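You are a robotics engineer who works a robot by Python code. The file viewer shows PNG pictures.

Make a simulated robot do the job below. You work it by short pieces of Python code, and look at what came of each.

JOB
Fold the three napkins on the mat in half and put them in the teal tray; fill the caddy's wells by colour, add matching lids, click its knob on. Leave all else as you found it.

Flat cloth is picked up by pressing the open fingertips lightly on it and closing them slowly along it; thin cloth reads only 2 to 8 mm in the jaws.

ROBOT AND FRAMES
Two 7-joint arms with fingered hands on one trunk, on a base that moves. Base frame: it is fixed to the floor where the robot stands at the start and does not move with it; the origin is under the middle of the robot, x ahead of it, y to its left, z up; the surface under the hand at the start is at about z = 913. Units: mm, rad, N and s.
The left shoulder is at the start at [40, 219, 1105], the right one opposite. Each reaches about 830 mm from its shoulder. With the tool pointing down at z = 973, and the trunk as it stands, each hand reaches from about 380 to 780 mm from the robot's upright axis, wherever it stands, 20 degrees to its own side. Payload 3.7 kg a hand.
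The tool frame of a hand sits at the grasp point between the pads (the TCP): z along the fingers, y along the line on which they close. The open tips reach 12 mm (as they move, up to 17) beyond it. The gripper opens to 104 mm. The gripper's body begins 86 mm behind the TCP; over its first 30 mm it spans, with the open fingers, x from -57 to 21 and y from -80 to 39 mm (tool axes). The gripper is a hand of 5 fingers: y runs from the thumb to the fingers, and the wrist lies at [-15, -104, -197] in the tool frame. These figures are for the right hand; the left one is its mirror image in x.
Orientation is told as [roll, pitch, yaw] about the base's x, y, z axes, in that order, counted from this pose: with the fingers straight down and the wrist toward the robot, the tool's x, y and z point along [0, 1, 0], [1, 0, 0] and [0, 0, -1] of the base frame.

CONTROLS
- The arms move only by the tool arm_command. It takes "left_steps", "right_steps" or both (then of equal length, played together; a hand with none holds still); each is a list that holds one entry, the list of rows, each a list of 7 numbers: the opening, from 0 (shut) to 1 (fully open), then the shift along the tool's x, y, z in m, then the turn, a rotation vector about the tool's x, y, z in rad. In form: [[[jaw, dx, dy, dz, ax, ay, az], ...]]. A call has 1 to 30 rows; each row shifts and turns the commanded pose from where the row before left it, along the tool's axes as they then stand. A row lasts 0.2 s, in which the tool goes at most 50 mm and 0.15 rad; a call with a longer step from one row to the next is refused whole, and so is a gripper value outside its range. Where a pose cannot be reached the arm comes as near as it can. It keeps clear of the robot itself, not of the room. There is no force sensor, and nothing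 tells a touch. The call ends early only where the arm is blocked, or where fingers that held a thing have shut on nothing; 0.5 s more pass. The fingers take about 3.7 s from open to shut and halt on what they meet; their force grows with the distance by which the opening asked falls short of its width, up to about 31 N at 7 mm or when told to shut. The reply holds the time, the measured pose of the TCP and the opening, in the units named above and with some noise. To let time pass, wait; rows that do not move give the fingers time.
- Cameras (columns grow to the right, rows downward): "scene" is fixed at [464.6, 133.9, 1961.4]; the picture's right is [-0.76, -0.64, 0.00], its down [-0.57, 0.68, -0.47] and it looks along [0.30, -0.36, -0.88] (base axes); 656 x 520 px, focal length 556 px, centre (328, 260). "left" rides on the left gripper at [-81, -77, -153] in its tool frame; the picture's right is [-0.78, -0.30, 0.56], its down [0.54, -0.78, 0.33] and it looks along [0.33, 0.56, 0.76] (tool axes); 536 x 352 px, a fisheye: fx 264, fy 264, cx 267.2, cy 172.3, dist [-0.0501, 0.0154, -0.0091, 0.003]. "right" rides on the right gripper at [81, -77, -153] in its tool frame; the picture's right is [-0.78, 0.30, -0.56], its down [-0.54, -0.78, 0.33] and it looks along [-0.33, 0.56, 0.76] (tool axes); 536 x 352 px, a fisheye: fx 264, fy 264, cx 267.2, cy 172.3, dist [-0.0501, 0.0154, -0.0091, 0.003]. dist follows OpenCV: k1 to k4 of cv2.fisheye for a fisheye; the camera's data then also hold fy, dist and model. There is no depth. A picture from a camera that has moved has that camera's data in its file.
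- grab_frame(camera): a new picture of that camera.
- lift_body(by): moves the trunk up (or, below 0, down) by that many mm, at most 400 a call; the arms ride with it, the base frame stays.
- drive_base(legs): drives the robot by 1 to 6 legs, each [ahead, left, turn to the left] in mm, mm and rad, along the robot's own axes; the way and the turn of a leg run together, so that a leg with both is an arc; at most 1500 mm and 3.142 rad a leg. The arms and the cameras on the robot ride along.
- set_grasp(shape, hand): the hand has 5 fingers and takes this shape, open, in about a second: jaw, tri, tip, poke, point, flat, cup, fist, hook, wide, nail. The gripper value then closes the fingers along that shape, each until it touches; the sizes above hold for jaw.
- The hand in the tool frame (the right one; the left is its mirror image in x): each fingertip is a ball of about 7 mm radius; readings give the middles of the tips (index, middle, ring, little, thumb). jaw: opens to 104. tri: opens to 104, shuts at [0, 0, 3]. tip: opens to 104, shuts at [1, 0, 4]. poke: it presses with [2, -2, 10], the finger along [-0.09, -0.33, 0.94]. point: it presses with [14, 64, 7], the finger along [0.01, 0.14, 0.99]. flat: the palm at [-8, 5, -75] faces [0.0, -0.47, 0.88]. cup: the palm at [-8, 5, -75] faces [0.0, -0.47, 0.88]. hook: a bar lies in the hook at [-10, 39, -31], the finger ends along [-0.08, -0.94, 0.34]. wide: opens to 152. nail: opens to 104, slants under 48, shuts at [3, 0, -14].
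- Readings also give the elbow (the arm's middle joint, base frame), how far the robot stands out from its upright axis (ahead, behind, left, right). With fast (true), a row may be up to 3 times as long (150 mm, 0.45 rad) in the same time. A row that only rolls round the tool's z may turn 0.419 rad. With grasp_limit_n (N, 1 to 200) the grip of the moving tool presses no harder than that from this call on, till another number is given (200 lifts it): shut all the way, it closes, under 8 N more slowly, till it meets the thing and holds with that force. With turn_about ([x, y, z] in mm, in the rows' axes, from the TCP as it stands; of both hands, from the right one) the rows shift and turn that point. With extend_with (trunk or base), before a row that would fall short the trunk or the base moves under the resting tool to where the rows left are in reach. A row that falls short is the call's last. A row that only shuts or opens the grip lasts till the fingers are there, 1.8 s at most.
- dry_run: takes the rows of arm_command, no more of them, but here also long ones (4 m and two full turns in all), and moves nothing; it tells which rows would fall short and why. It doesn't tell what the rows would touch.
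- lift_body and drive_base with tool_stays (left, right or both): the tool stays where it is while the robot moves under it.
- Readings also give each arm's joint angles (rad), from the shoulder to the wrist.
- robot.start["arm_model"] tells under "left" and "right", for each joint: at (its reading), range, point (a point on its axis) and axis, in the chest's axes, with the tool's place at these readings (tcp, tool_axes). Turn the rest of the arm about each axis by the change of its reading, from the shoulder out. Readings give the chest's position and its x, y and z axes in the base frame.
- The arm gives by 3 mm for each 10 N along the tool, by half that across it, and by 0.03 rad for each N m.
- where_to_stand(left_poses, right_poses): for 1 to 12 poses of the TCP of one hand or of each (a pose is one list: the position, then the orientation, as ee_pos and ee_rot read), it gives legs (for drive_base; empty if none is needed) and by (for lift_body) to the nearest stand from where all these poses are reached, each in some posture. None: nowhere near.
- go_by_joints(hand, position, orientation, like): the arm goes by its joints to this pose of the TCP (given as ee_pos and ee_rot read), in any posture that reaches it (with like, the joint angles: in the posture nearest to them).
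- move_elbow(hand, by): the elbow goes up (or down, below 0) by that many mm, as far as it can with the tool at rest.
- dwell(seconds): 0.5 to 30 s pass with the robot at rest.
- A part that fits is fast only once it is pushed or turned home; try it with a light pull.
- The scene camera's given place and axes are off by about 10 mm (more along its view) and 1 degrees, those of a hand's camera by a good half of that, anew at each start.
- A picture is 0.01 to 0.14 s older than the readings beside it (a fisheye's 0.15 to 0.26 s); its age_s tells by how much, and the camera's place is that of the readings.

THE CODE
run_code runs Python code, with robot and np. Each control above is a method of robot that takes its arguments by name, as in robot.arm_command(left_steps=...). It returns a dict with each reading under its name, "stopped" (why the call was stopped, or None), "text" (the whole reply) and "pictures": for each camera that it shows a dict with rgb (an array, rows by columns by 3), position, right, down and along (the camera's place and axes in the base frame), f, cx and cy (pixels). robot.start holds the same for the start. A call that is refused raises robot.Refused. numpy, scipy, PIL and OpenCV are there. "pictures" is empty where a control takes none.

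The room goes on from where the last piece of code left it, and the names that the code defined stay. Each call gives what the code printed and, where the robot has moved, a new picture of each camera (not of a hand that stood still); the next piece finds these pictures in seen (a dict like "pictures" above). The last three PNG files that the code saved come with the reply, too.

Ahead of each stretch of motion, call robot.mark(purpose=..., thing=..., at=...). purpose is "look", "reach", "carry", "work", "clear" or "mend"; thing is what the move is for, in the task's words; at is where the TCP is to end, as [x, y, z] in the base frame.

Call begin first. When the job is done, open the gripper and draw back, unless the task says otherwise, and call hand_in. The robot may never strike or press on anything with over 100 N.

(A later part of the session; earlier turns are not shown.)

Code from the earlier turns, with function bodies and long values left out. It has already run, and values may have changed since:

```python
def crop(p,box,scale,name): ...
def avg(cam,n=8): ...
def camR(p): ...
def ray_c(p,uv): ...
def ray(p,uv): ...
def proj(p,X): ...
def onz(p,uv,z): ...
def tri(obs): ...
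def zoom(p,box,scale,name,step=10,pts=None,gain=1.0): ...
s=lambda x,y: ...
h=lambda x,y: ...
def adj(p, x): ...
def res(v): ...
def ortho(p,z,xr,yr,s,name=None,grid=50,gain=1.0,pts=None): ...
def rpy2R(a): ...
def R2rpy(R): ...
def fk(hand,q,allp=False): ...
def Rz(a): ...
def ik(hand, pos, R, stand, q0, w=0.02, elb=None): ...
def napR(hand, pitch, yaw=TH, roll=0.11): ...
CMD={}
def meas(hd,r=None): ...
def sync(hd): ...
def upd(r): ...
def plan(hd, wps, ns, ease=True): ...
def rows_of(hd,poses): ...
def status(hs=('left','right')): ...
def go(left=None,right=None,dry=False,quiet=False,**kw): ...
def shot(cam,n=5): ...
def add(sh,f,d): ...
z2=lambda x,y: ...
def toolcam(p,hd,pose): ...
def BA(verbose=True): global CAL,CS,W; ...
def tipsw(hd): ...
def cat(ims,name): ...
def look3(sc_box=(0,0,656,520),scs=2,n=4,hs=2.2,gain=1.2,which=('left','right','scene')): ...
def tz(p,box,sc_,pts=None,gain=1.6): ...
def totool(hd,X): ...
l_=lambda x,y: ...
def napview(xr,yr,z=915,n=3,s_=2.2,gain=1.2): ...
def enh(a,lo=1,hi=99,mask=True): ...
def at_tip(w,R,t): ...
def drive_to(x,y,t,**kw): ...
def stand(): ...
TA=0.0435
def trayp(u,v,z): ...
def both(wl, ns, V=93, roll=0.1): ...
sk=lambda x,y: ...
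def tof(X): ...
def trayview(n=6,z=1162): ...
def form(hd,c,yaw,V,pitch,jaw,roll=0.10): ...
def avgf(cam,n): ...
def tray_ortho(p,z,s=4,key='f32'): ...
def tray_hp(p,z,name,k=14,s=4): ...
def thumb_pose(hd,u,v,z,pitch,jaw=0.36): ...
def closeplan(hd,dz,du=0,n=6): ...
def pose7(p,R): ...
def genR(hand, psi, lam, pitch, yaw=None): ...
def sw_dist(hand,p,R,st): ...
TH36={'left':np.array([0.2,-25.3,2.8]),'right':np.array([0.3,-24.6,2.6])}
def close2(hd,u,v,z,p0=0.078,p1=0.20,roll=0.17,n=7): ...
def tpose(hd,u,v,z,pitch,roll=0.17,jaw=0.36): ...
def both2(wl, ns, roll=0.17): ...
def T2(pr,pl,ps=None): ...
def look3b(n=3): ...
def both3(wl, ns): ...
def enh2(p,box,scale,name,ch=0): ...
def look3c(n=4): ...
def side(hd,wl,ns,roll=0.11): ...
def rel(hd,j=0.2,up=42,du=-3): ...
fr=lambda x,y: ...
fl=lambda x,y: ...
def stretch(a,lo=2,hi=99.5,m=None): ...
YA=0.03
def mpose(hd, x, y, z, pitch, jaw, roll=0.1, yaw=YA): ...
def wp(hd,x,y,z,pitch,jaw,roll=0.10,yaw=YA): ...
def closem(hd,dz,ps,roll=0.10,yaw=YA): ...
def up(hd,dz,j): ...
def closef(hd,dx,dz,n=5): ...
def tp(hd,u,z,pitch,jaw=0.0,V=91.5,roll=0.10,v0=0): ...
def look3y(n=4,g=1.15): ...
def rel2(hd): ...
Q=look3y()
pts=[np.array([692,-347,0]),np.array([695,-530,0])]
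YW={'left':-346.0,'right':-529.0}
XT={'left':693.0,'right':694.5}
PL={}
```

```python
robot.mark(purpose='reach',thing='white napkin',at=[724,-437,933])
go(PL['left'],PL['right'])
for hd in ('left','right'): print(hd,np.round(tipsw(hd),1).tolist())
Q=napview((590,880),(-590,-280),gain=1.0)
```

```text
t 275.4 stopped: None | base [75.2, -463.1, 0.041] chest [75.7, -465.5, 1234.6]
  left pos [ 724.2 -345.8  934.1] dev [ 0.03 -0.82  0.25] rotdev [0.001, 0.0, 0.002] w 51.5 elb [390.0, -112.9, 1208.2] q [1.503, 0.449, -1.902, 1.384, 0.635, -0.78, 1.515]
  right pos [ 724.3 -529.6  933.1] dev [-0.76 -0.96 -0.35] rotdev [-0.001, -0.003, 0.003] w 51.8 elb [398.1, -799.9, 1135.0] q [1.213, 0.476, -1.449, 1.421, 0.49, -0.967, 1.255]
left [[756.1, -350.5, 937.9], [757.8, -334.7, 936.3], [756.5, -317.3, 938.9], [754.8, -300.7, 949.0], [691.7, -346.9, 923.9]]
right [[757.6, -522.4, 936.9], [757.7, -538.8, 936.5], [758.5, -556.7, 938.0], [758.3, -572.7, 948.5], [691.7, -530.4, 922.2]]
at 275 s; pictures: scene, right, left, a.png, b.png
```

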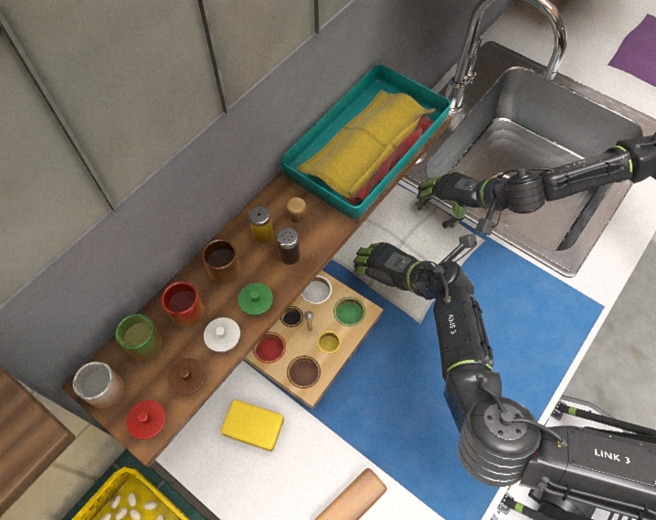

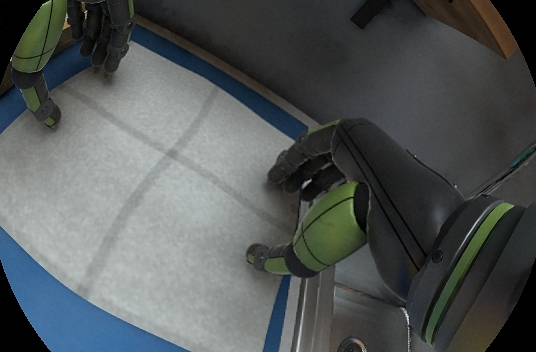

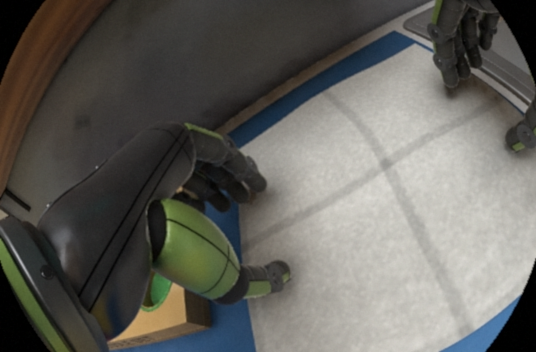

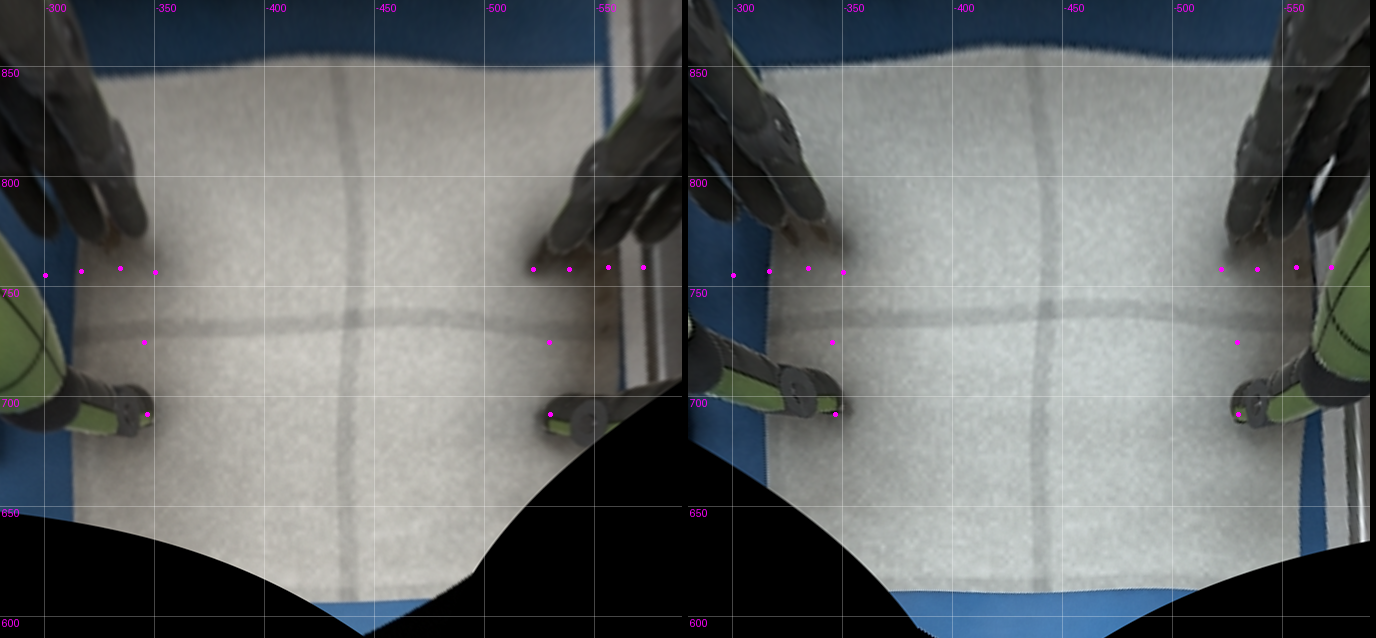

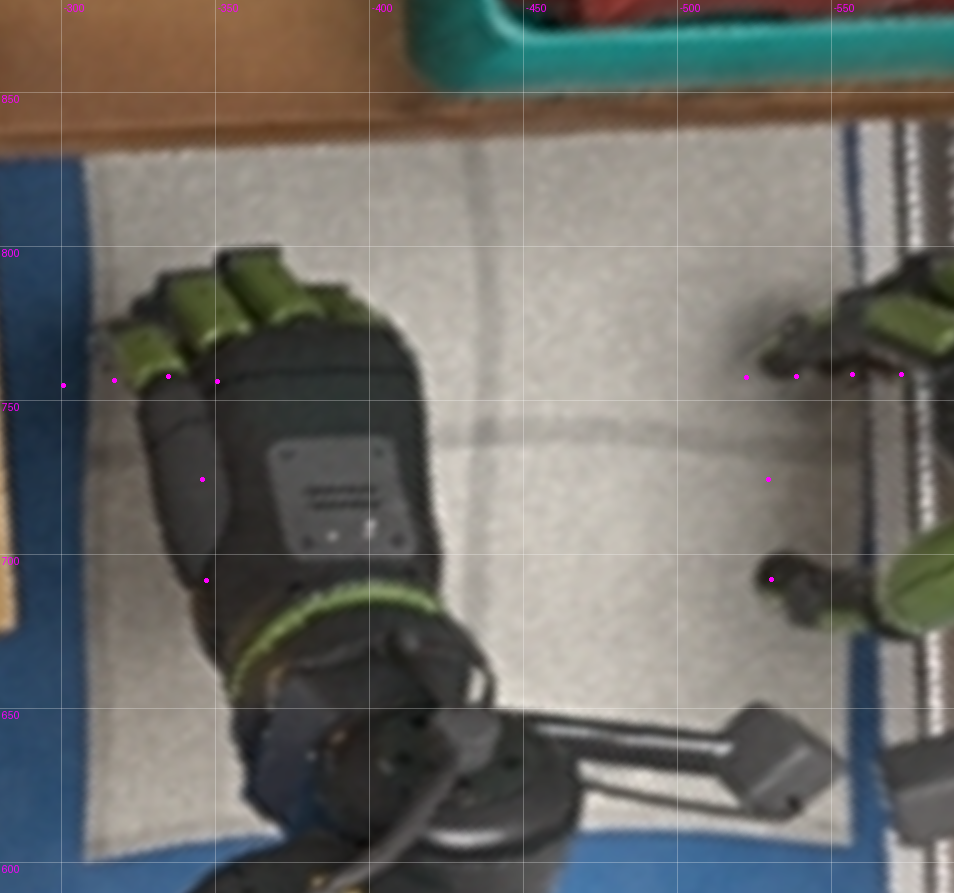

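```python
ZT={'left':917.6,'right':918.8}; XT={'left':691.5,'right':693.0}
robot.mark(purpose='reach',thing='white napkin',at=[723,-437,928])
go(*[plan(hd,[mpose(hd,XT[hd],YW[hd],ZT[hd],0.22,0.5)],[2]) for hd in('left','right')])
for hd in ('left','right'): print(hd,np.round(tipsw(hd),1).tolist())
```

```text
t 276.3 stopped: None | base [75.2, -463.1, 0.041] chest [74.5, -465.7, 1234.8]
  left pos [ 723.2 -345.7  929.1] dev [ 0.53 -0.72  1.65] rotdev [0.001, 0.002, 0.002] w 51.5 elb [389.9, -114.0, 1205.0] q [1.489, 0.445, -1.901, 1.375, 0.625, -0.773, 1.517]
  right pos [ 722.4 -529.3  931.1] dev [-1.16 -0.66  2.85] rotdev [-0.001, -0.003, 0.003] w 51.2 elb [398.1, -800.0, 1133.9] q [1.206, 0.475, -1.449, 1.419, 0.485, -0.965, 1.257]
left [[755.1, -350.4, 932.8], [756.8, -334.6, 931.3], [755.5, -317.2, 933.9], [753.8, -300.6, 944.0], [692.1, -346.2, 919.1]]
right [[755.7, -522.1, 934.9], [755.8, -538.5, 934.5], [756.6, -556.4, 936.0], [756.4, -572.4, 946.5], [690.6, -530.1, 920.3]]
at 276 s; pictures: scene, left
```

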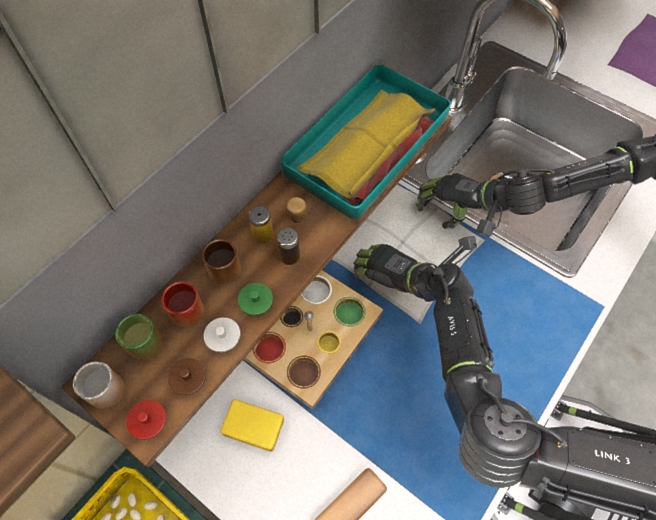

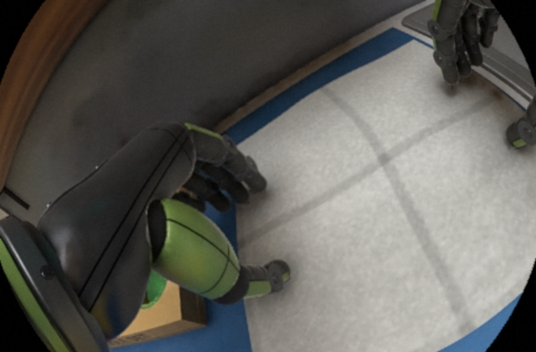

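```python
ZT={'left':917.0,'right':919.0}
robot.mark(purpose='work',thing='white napkin',at=[753,-437,928])
go(*[plan(hd,[mpose(hd,XT[hd]+30,YW[hd]+0.5,ZT[hd],0.22,0.5)],[8]) for hd in('left','right')])
for hd in ('left','right'): print(hd,np.round(tipsw(hd),1).tolist())
Q=napview((590,880),(-590,-280),gain=1.0)
cat([zoom(Q['right'],(0,20,330,330),2.0,'im',gain=1.0,step=20),zoom(Q['left'],(206,20,536,330),2.0,'im',gain=1.0,step=20)],'c.png')
```

```text
t 278.4 stopped: None | base [75.2, -463.1, 0.041] chest [74.3, -465.6, 1234.7]
  left pos [ 752.2 -345.4  929.3] dev [-0.47 -0.92  2.45] rotdev [-0.003, -0.002, 0.0] w 52.3 elb [397.9, -133.1, 1200.9] q [1.478, 0.38, -1.89, 1.211, 0.705, -0.696, 1.419]
  right pos [ 752.4 -528.5  930. ] dev [-1.16 -0.36  1.55] rotdev [-0.001, -0.0, 0.003] w 48.8 elb [406.1, -780.0, 1136.1] q [1.223, 0.41, -1.438, 1.253, 0.541, -0.888, 1.173]
left [[784.1, -350.2, 933.2], [785.8, -334.3, 931.6], [784.5, -316.9, 934.1], [782.8, -300.3, 944.1], [720.3, -346.8, 919.1]]
right [[785.7, -521.3, 933.7], [785.8, -537.7, 933.3], [786.6, -555.6, 934.8], [786.5, -571.6, 945.3], [725.3, -528.0, 920.3]]
Traceback (most recent call last):
  File "code130", line 6, in <module>
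    cat([zoom(Q['right'],(0,20,330,330),2.0,'im',gain=1.0,step=20),zoom(Q['left'],(206,20,536,330),2.0,'im',gain=1.0,step=20)],'c.png')
         ~~~~^^^^^^^^^^^^^^^^^^^^^^^^^^^^^^^^^^^^^^^^^^^^^^^^^^^^^
  File "code3", line 45, in zoom
    im.save(name)
    ~~~~~~~^^^^^^
ValueError: unknown file extension:
at 278 s; pictures: scene, right, left, a.png, b.png
```

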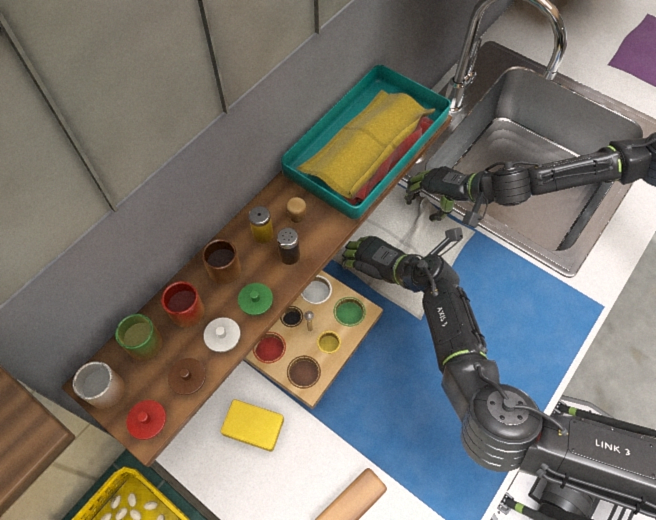

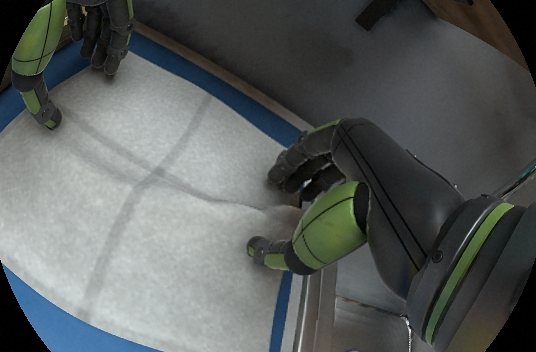

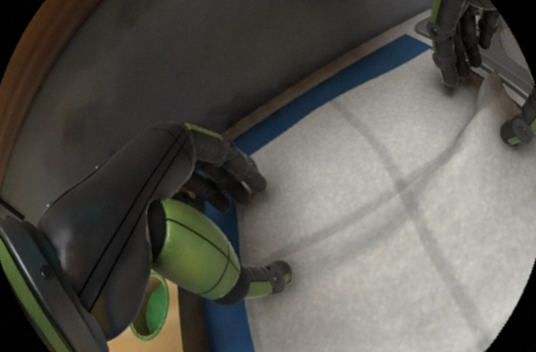

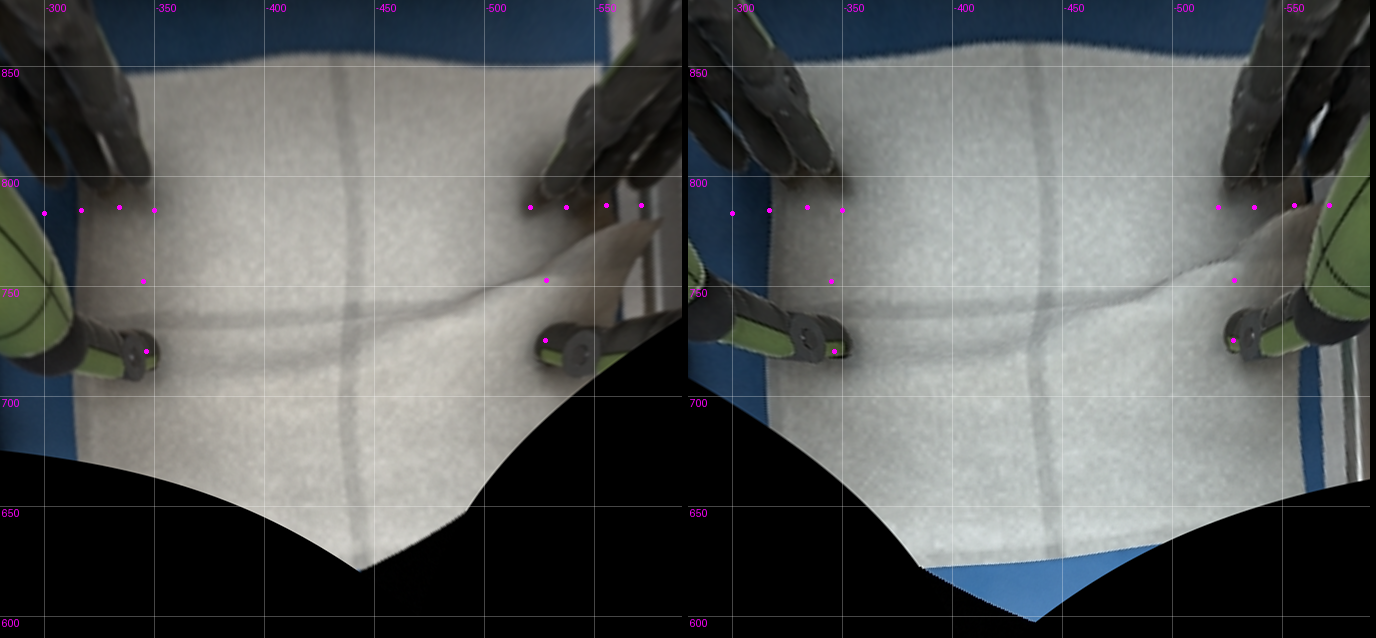

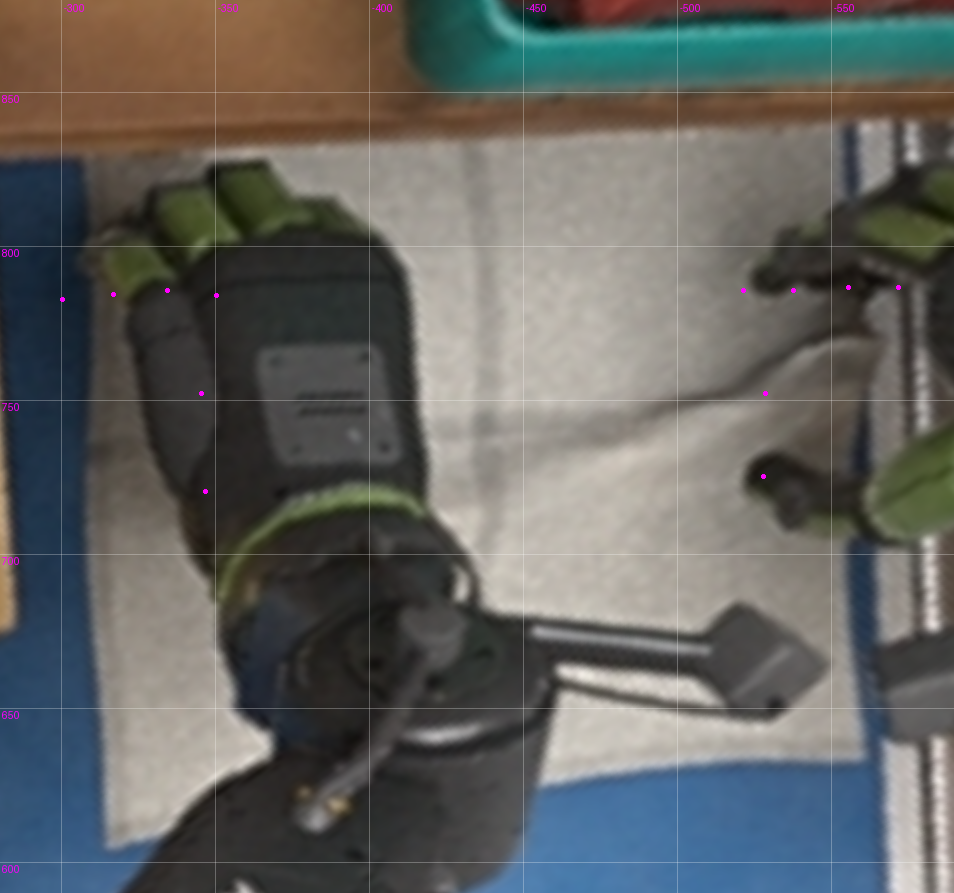

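```python
robot.mark(purpose='mend',thing='white napkin',at=[738,-349,927])
hd='left'
rows=plan(hd,[mpose(hd,716,-347,926,0.22,0.5),mpose(hd,694,-350,925,0.22,0.5),mpose(hd,691.5,-350,916.2,0.22,0.5)],[2,3,3])
go(rows,None)
print(np.round(tipsw(hd),1).tolist())
robot.mark(purpose='work',thing='white napkin',at=[738,-349,927])
go(plan(hd,[mpose(hd,707,-349.5,916.2,0.22,0.5)],[7],ease=False),None)
print(np.round(tipsw(hd),1).tolist())
Q=napview((590,880),(-590,-280),gain=1.0)
```

```text
t 280.4 stopped: None | base [75.2, -463.1, 0.041] chest [74.9, -465.6, 1231.8]
  left pos [ 722.7 -349.5  928.9] dev [ 0.03 -0.52  2.85] rotdev [-0.003, -0.003, 0.0] w 51.5 elb [390.7, -115.0, 1204.0] q [1.496, 0.442, -1.902, 1.382, 0.621, -0.778, 1.529]
[[754.6, -354.3, 932.8], [756.3, -338.4, 931.2], [755.0, -321.0, 933.7], [753.3, -304.4, 943.8], [691.0, -350.6, 919.6]]
t 282.4 stopped: None | base [75.2, -463.1, 0.041] chest [74.6, -465.7, 1231.7]
  left pos [ 738.  -349.3  927.9] dev [-0.17 -0.82  1.85] rotdev [-0.003, -0.0, -0.001] w 49.3 elb [394.9, -126.0, 1202.1] q [1.489, 0.407, -1.899, 1.293, 0.668, -0.737, 1.473]
[[769.9, -354.1, 931.7], [771.6, -338.3, 930.1], [770.3, -320.8, 932.6], [768.7, -304.3, 942.7], [709.8, -351.6, 918.6]]
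at 282 s; pictures: scene, right, left, a.png, b.png
```

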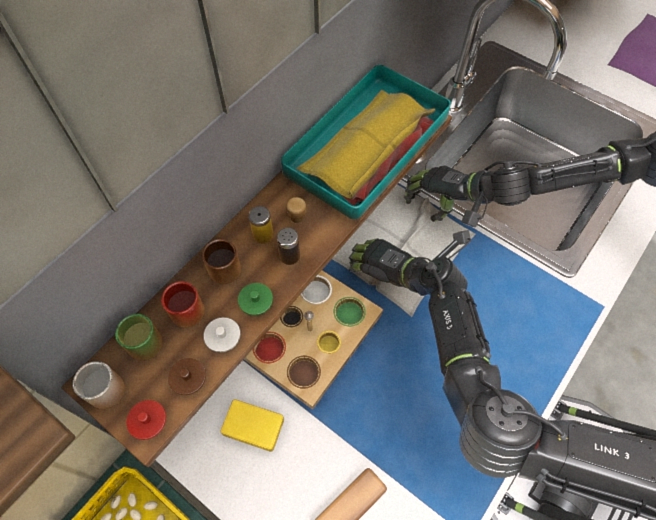

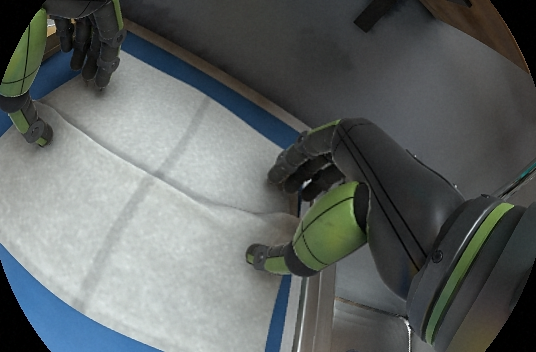

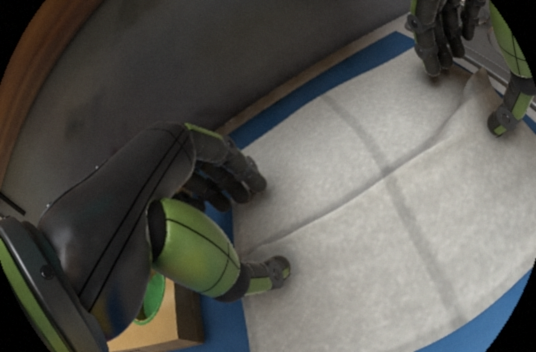

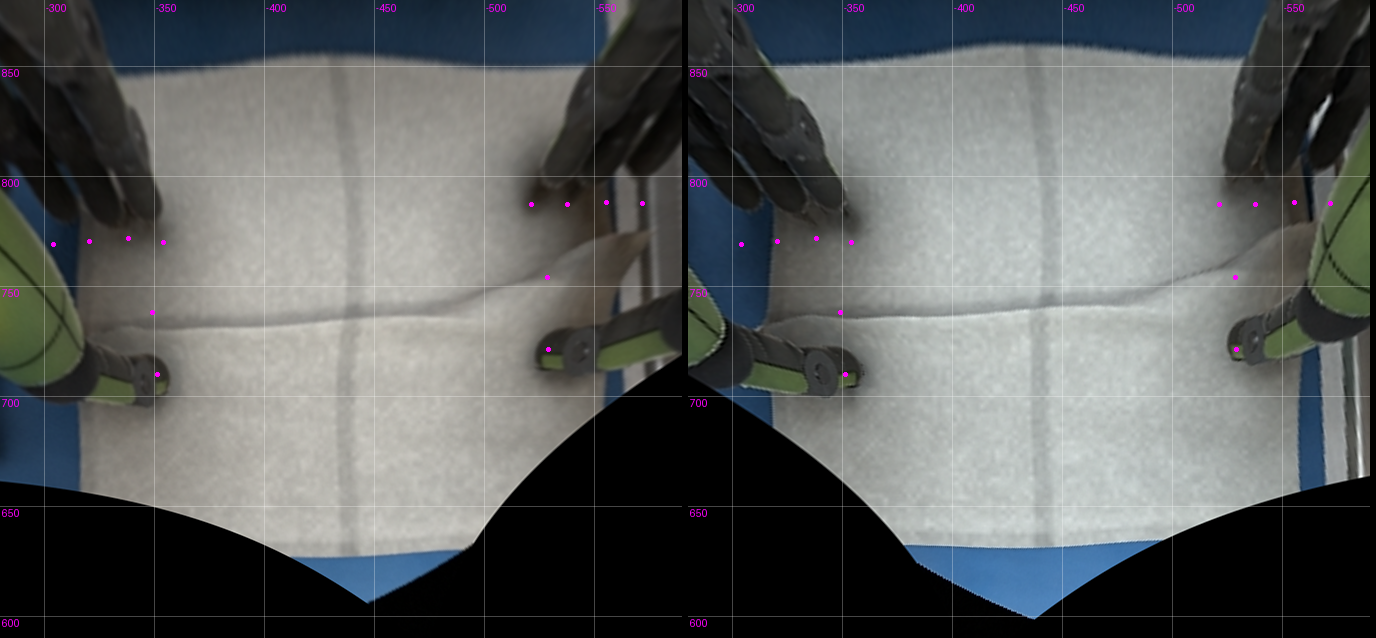

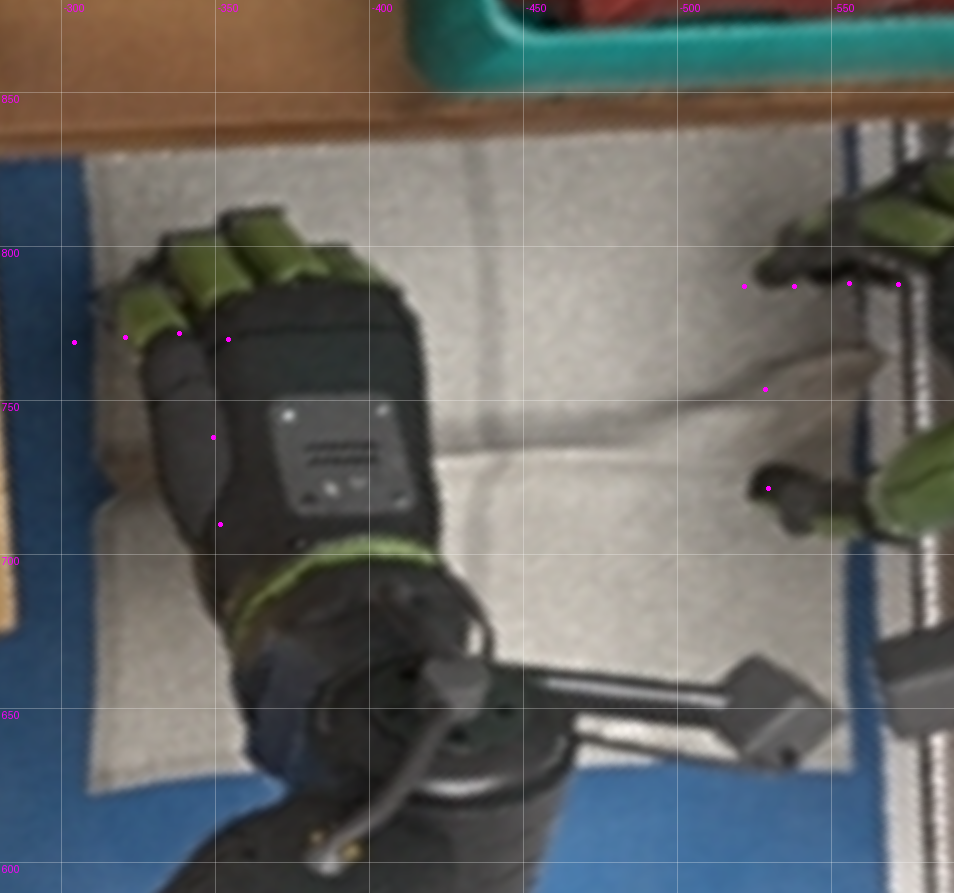

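```python
robot.mark(purpose='work',thing='white napkin',at=[751,-349,927])
hd='left'
go(plan(hd,[mpose(hd,719.5,-349,916.2,0.22,0.5)],[6],ease=False),None)
print(np.round(tipsw(hd),1).tolist())
Q=napview((590,880),(-590,-280),gain=1.0)
def look2(gain=1.0,br=(0,40,330,300),bl=(206,40,536,300),s=3.8):
    zoom(Q['right'],br,s,'a.png',gain=gain,step=20); zoom(Q['left'],bl,s,'c.png',gain=gain,step=20)
look2()
```

```text
t 284.1 stopped: None | base [75.1, -463.1, 0.041] chest [73.6, -465.9, 1231.8]
  left pos [ 749.4 -349.5  928.9] dev [-1.27 -1.52  2.85] rotdev [-0.004, 0.002, 0.0] w 53.0 elb [397.9, -134.0, 1200.9] q [1.487, 0.377, -1.895, 1.222, 0.716, -0.707, 1.424]
[[781.3, -354.3, 932.6], [783.0, -338.4, 931.0], [781.7, -321.0, 933.5], [780.1, -304.4, 943.5], [715.5, -350.7, 918.2]]
at 284 s; pictures: scene, left, b.png, a.png, c.png
```

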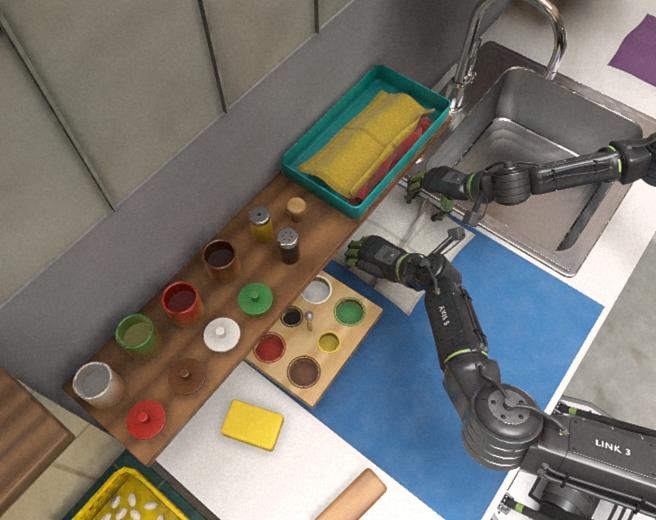

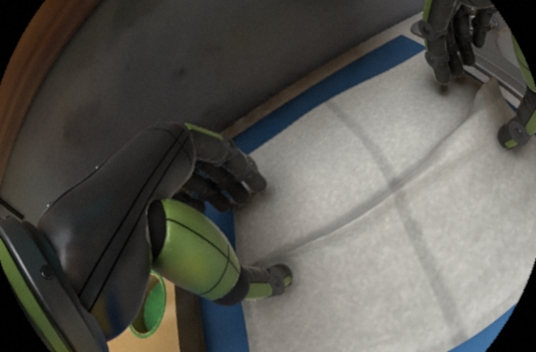

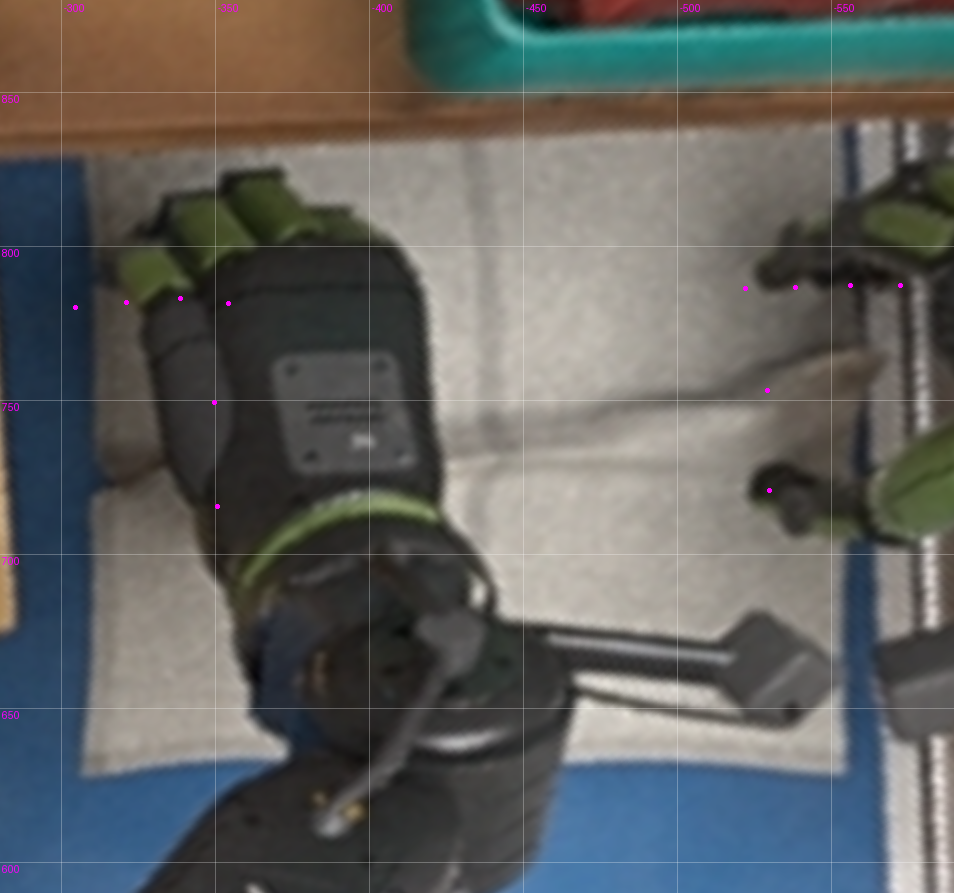

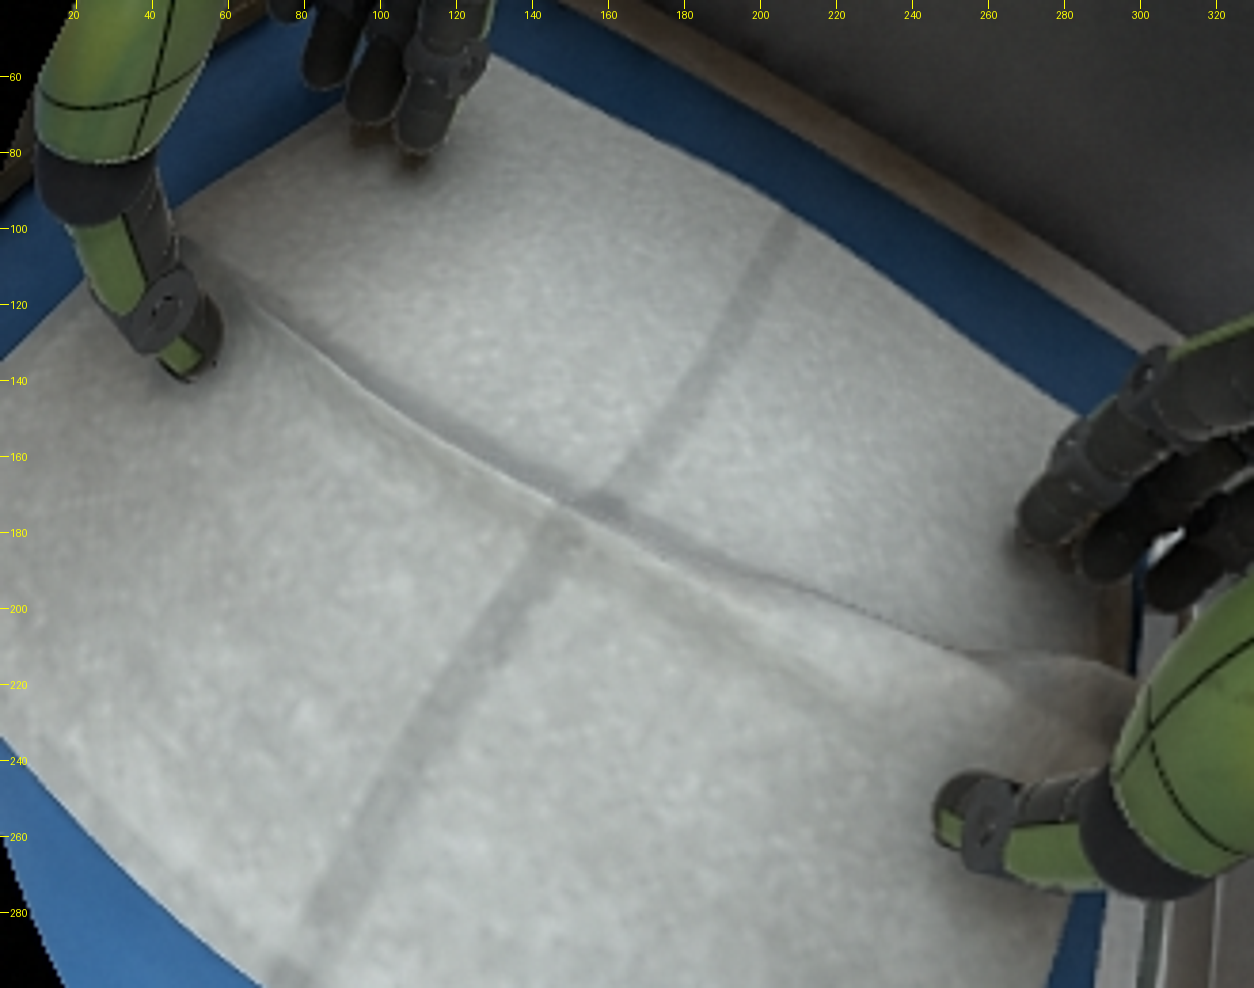

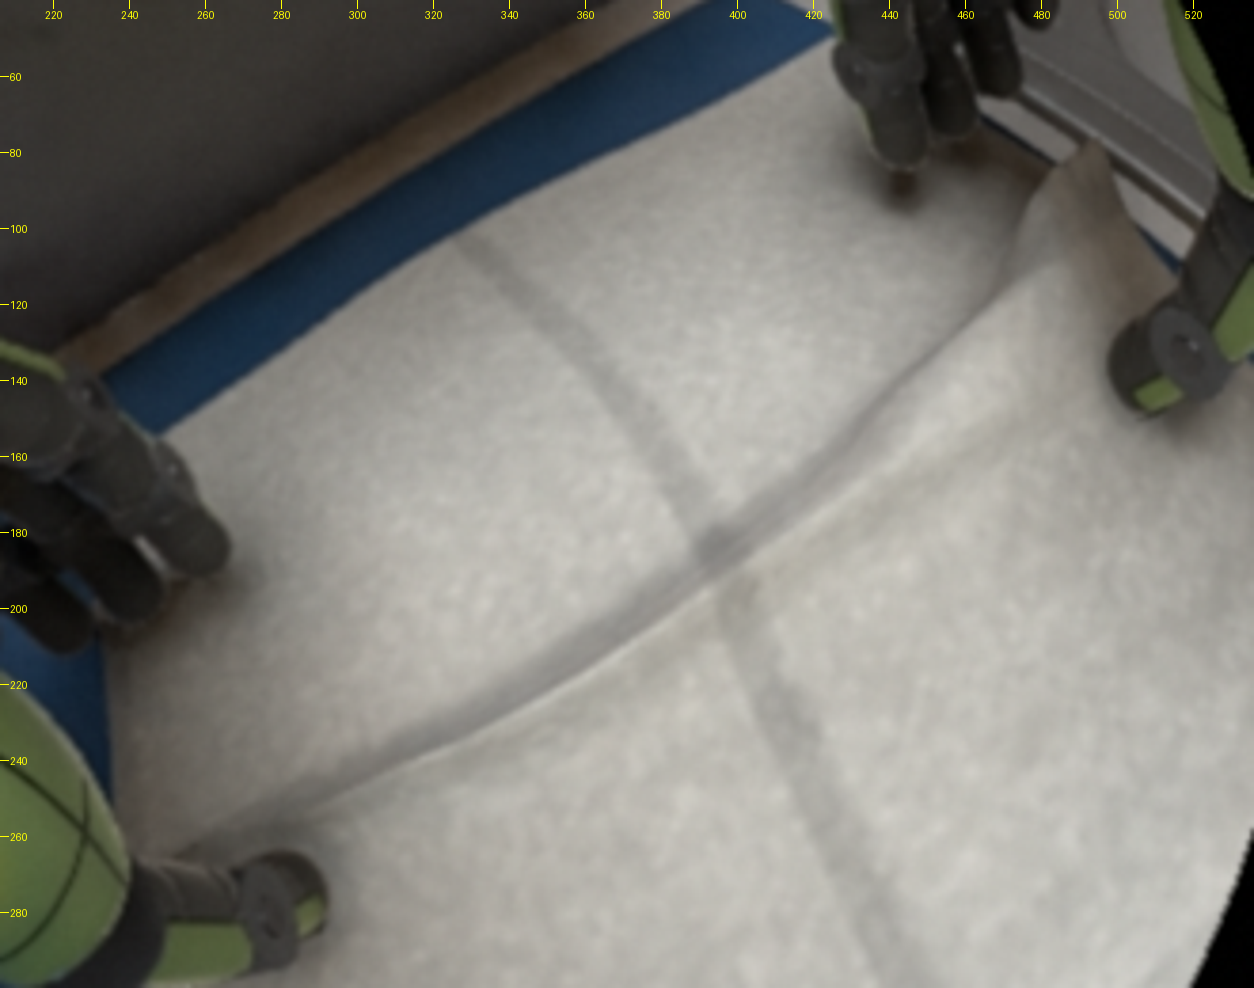

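```python
for nm,a,b in [('crest',(147,173),(396,195)),('crease x',(157,174),(394,185)),('near foot',(147,185),(402,205)),('far edge',(207,96),(327,101)),('near slope',(149,180),(400,197))]:
    X=T2(a,b); print(nm,np.round(X[0],1),X[1])
zoom(Q['right'],(20,80,180,200),8,'a.png',gain=1.25,step=10); zoom(Q['left'],(226,170,426,310),6.5,'b.png',gain=1.2,step=10)
cat([ortho(Q[c],915,(660,800),(-590,-280),4.0,'im',gain=1.1) for c in('left',)],'c.png')
```

```text
crest [ 727.  -437.4  927.2] [array([-2.9,  2.6]), array([-0.8, -4.5])]
crease x [ 742.5 -441.4  911.6] [array([-1.8,  1.8]), array([-0.6, -2.8])]
near foot [ 726.7 -439.7  913.8] [array([-3.7,  3. ]), array([-0.6, -5.4])]
far edge [ 861.3 -433.2  911.2] [array([-0.7,  0.9]), array([-0.6, -1.1])]
near slope [ 728.8 -440.   918.9] [array([-2.6,  2.4]), array([-0.7, -4. ])]
at 284 s; pictures: a.png, b.png, c.png
```

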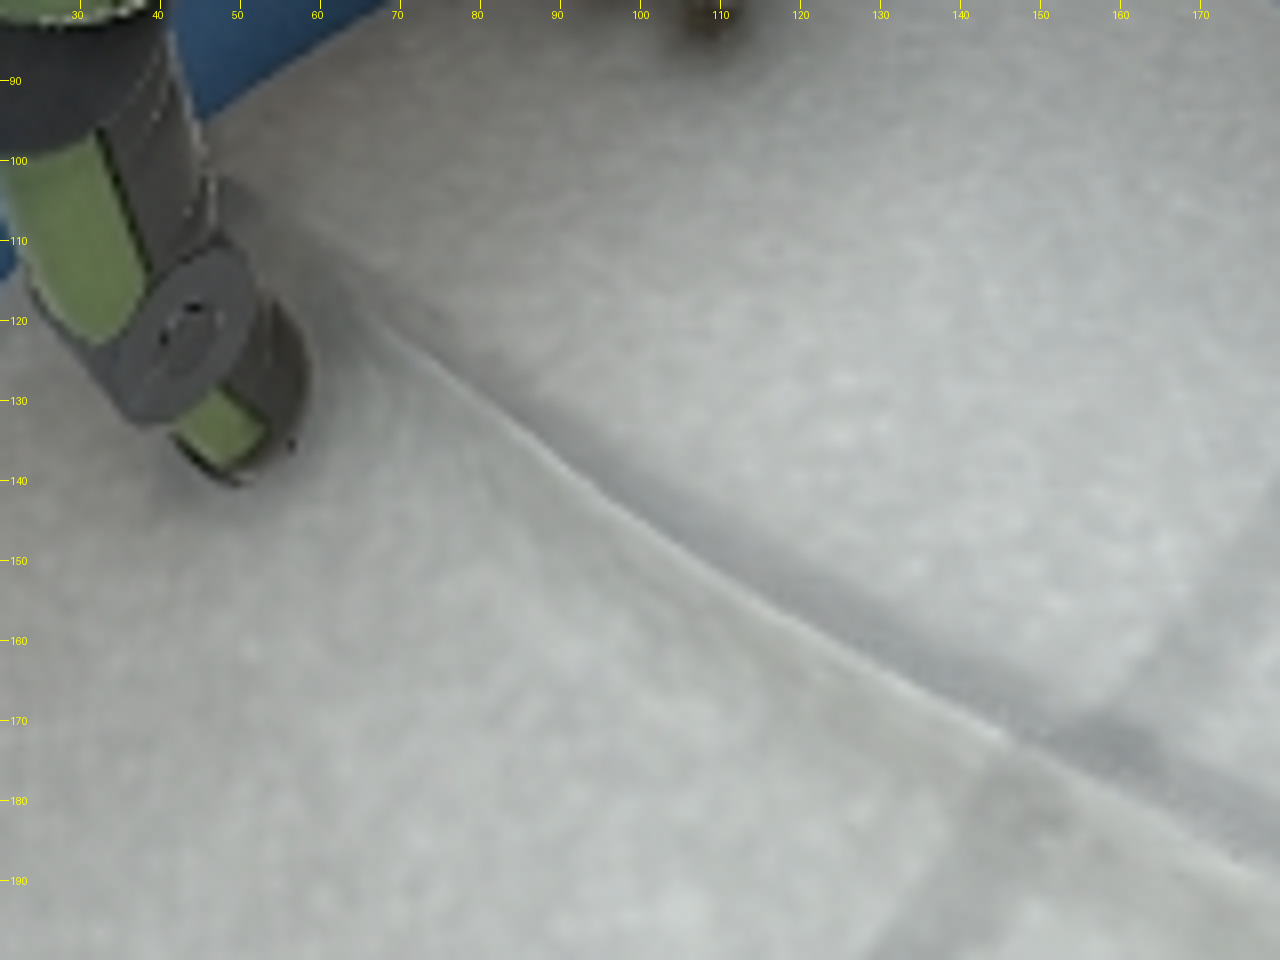

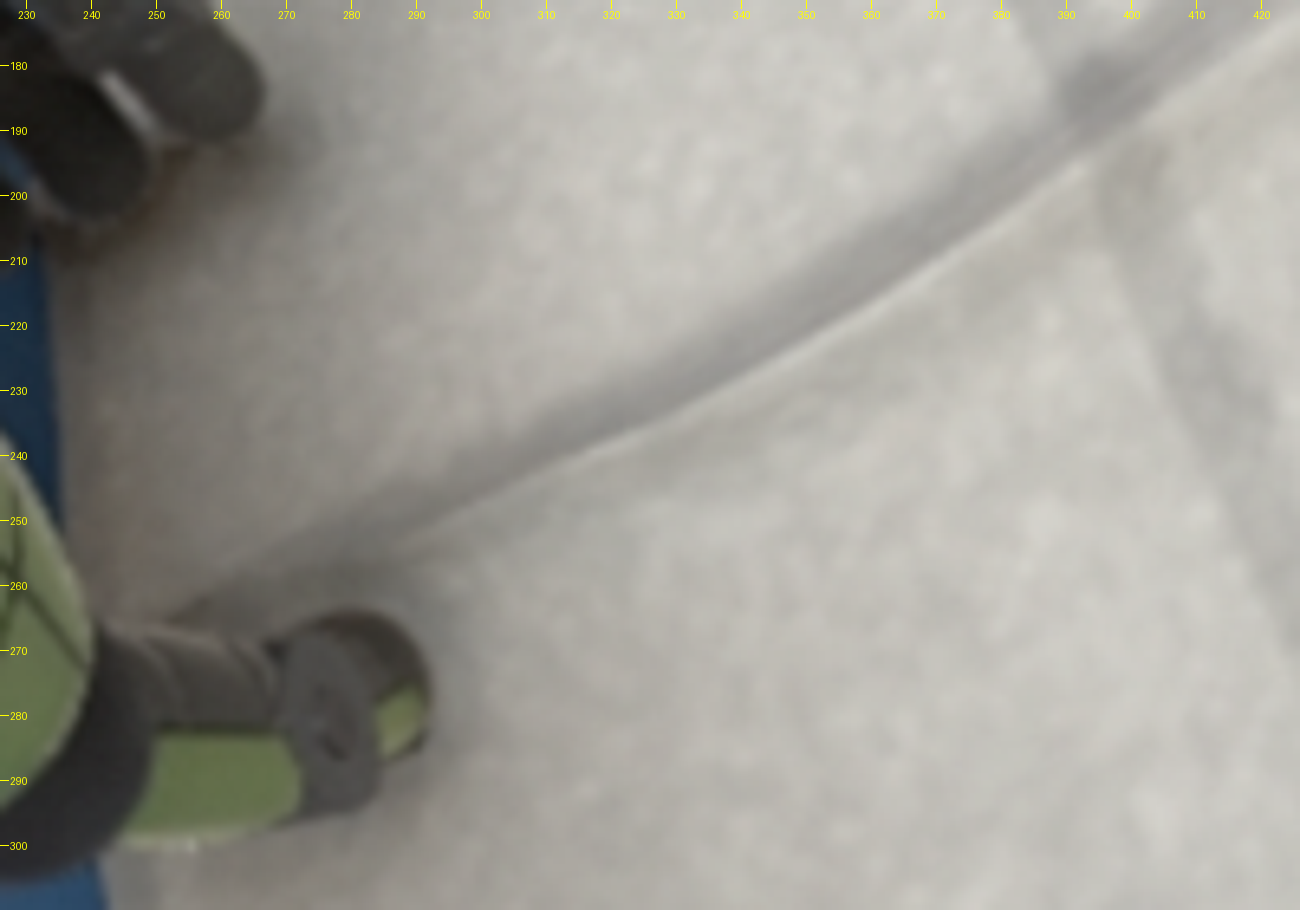

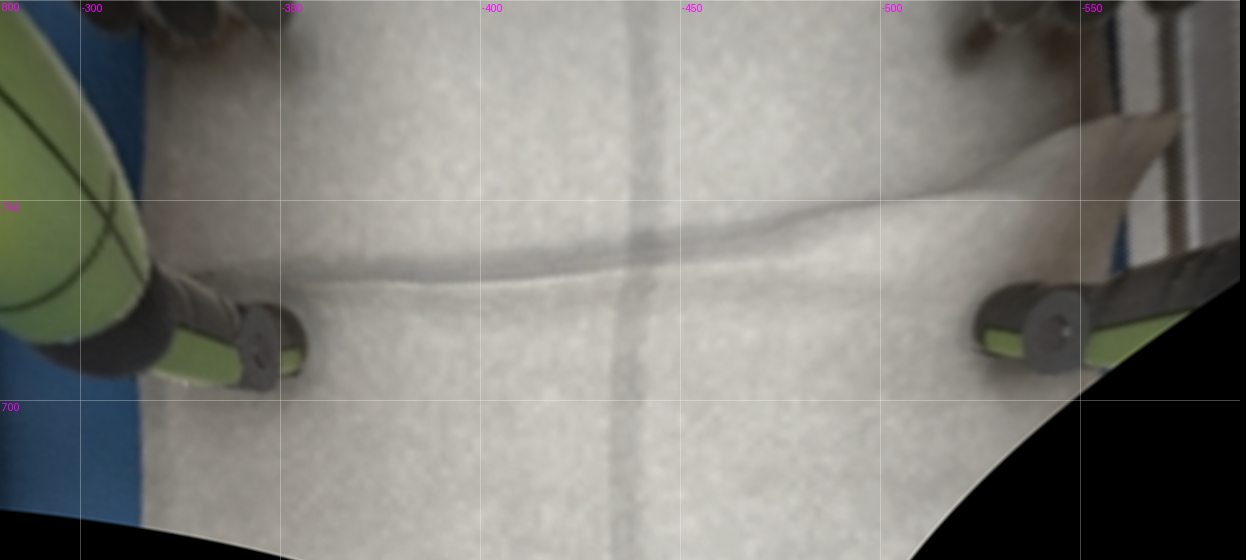

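```python
robot.mark(purpose='work',thing='white napkin',at=[762,-349,927])
hd='left'
go(plan(hd,[mpose(hd,730,-348.5,916.4,0.22,0.5)],[6],ease=False),None)
print(np.round(tipsw(hd),1).tolist())
Q=napview((590,880),(-590,-280),gain=1.0)
look2()
```

```text
t 285.8 stopped: None | base [75.2, -463.1, 0.041] chest [74.2, -465.7, 1236.2]
  left pos [ 760.3 -347.9  929. ] dev [-0.87 -0.42  2.75] rotdev [-0.003, -0.002, 0.0] w 51.8 elb [400.9, -142.1, 1203.0] q [1.482, 0.349, -1.909, 1.154, 0.74, -0.668, 1.401]
[[792.2, -352.7, 932.9], [793.9, -336.8, 931.3], [792.6, -319.4, 933.8], [790.9, -302.8, 943.8], [728.3, -349.7, 918.0]]
at 286 s; pictures: scene, left, b.png, a.png, c.png
```

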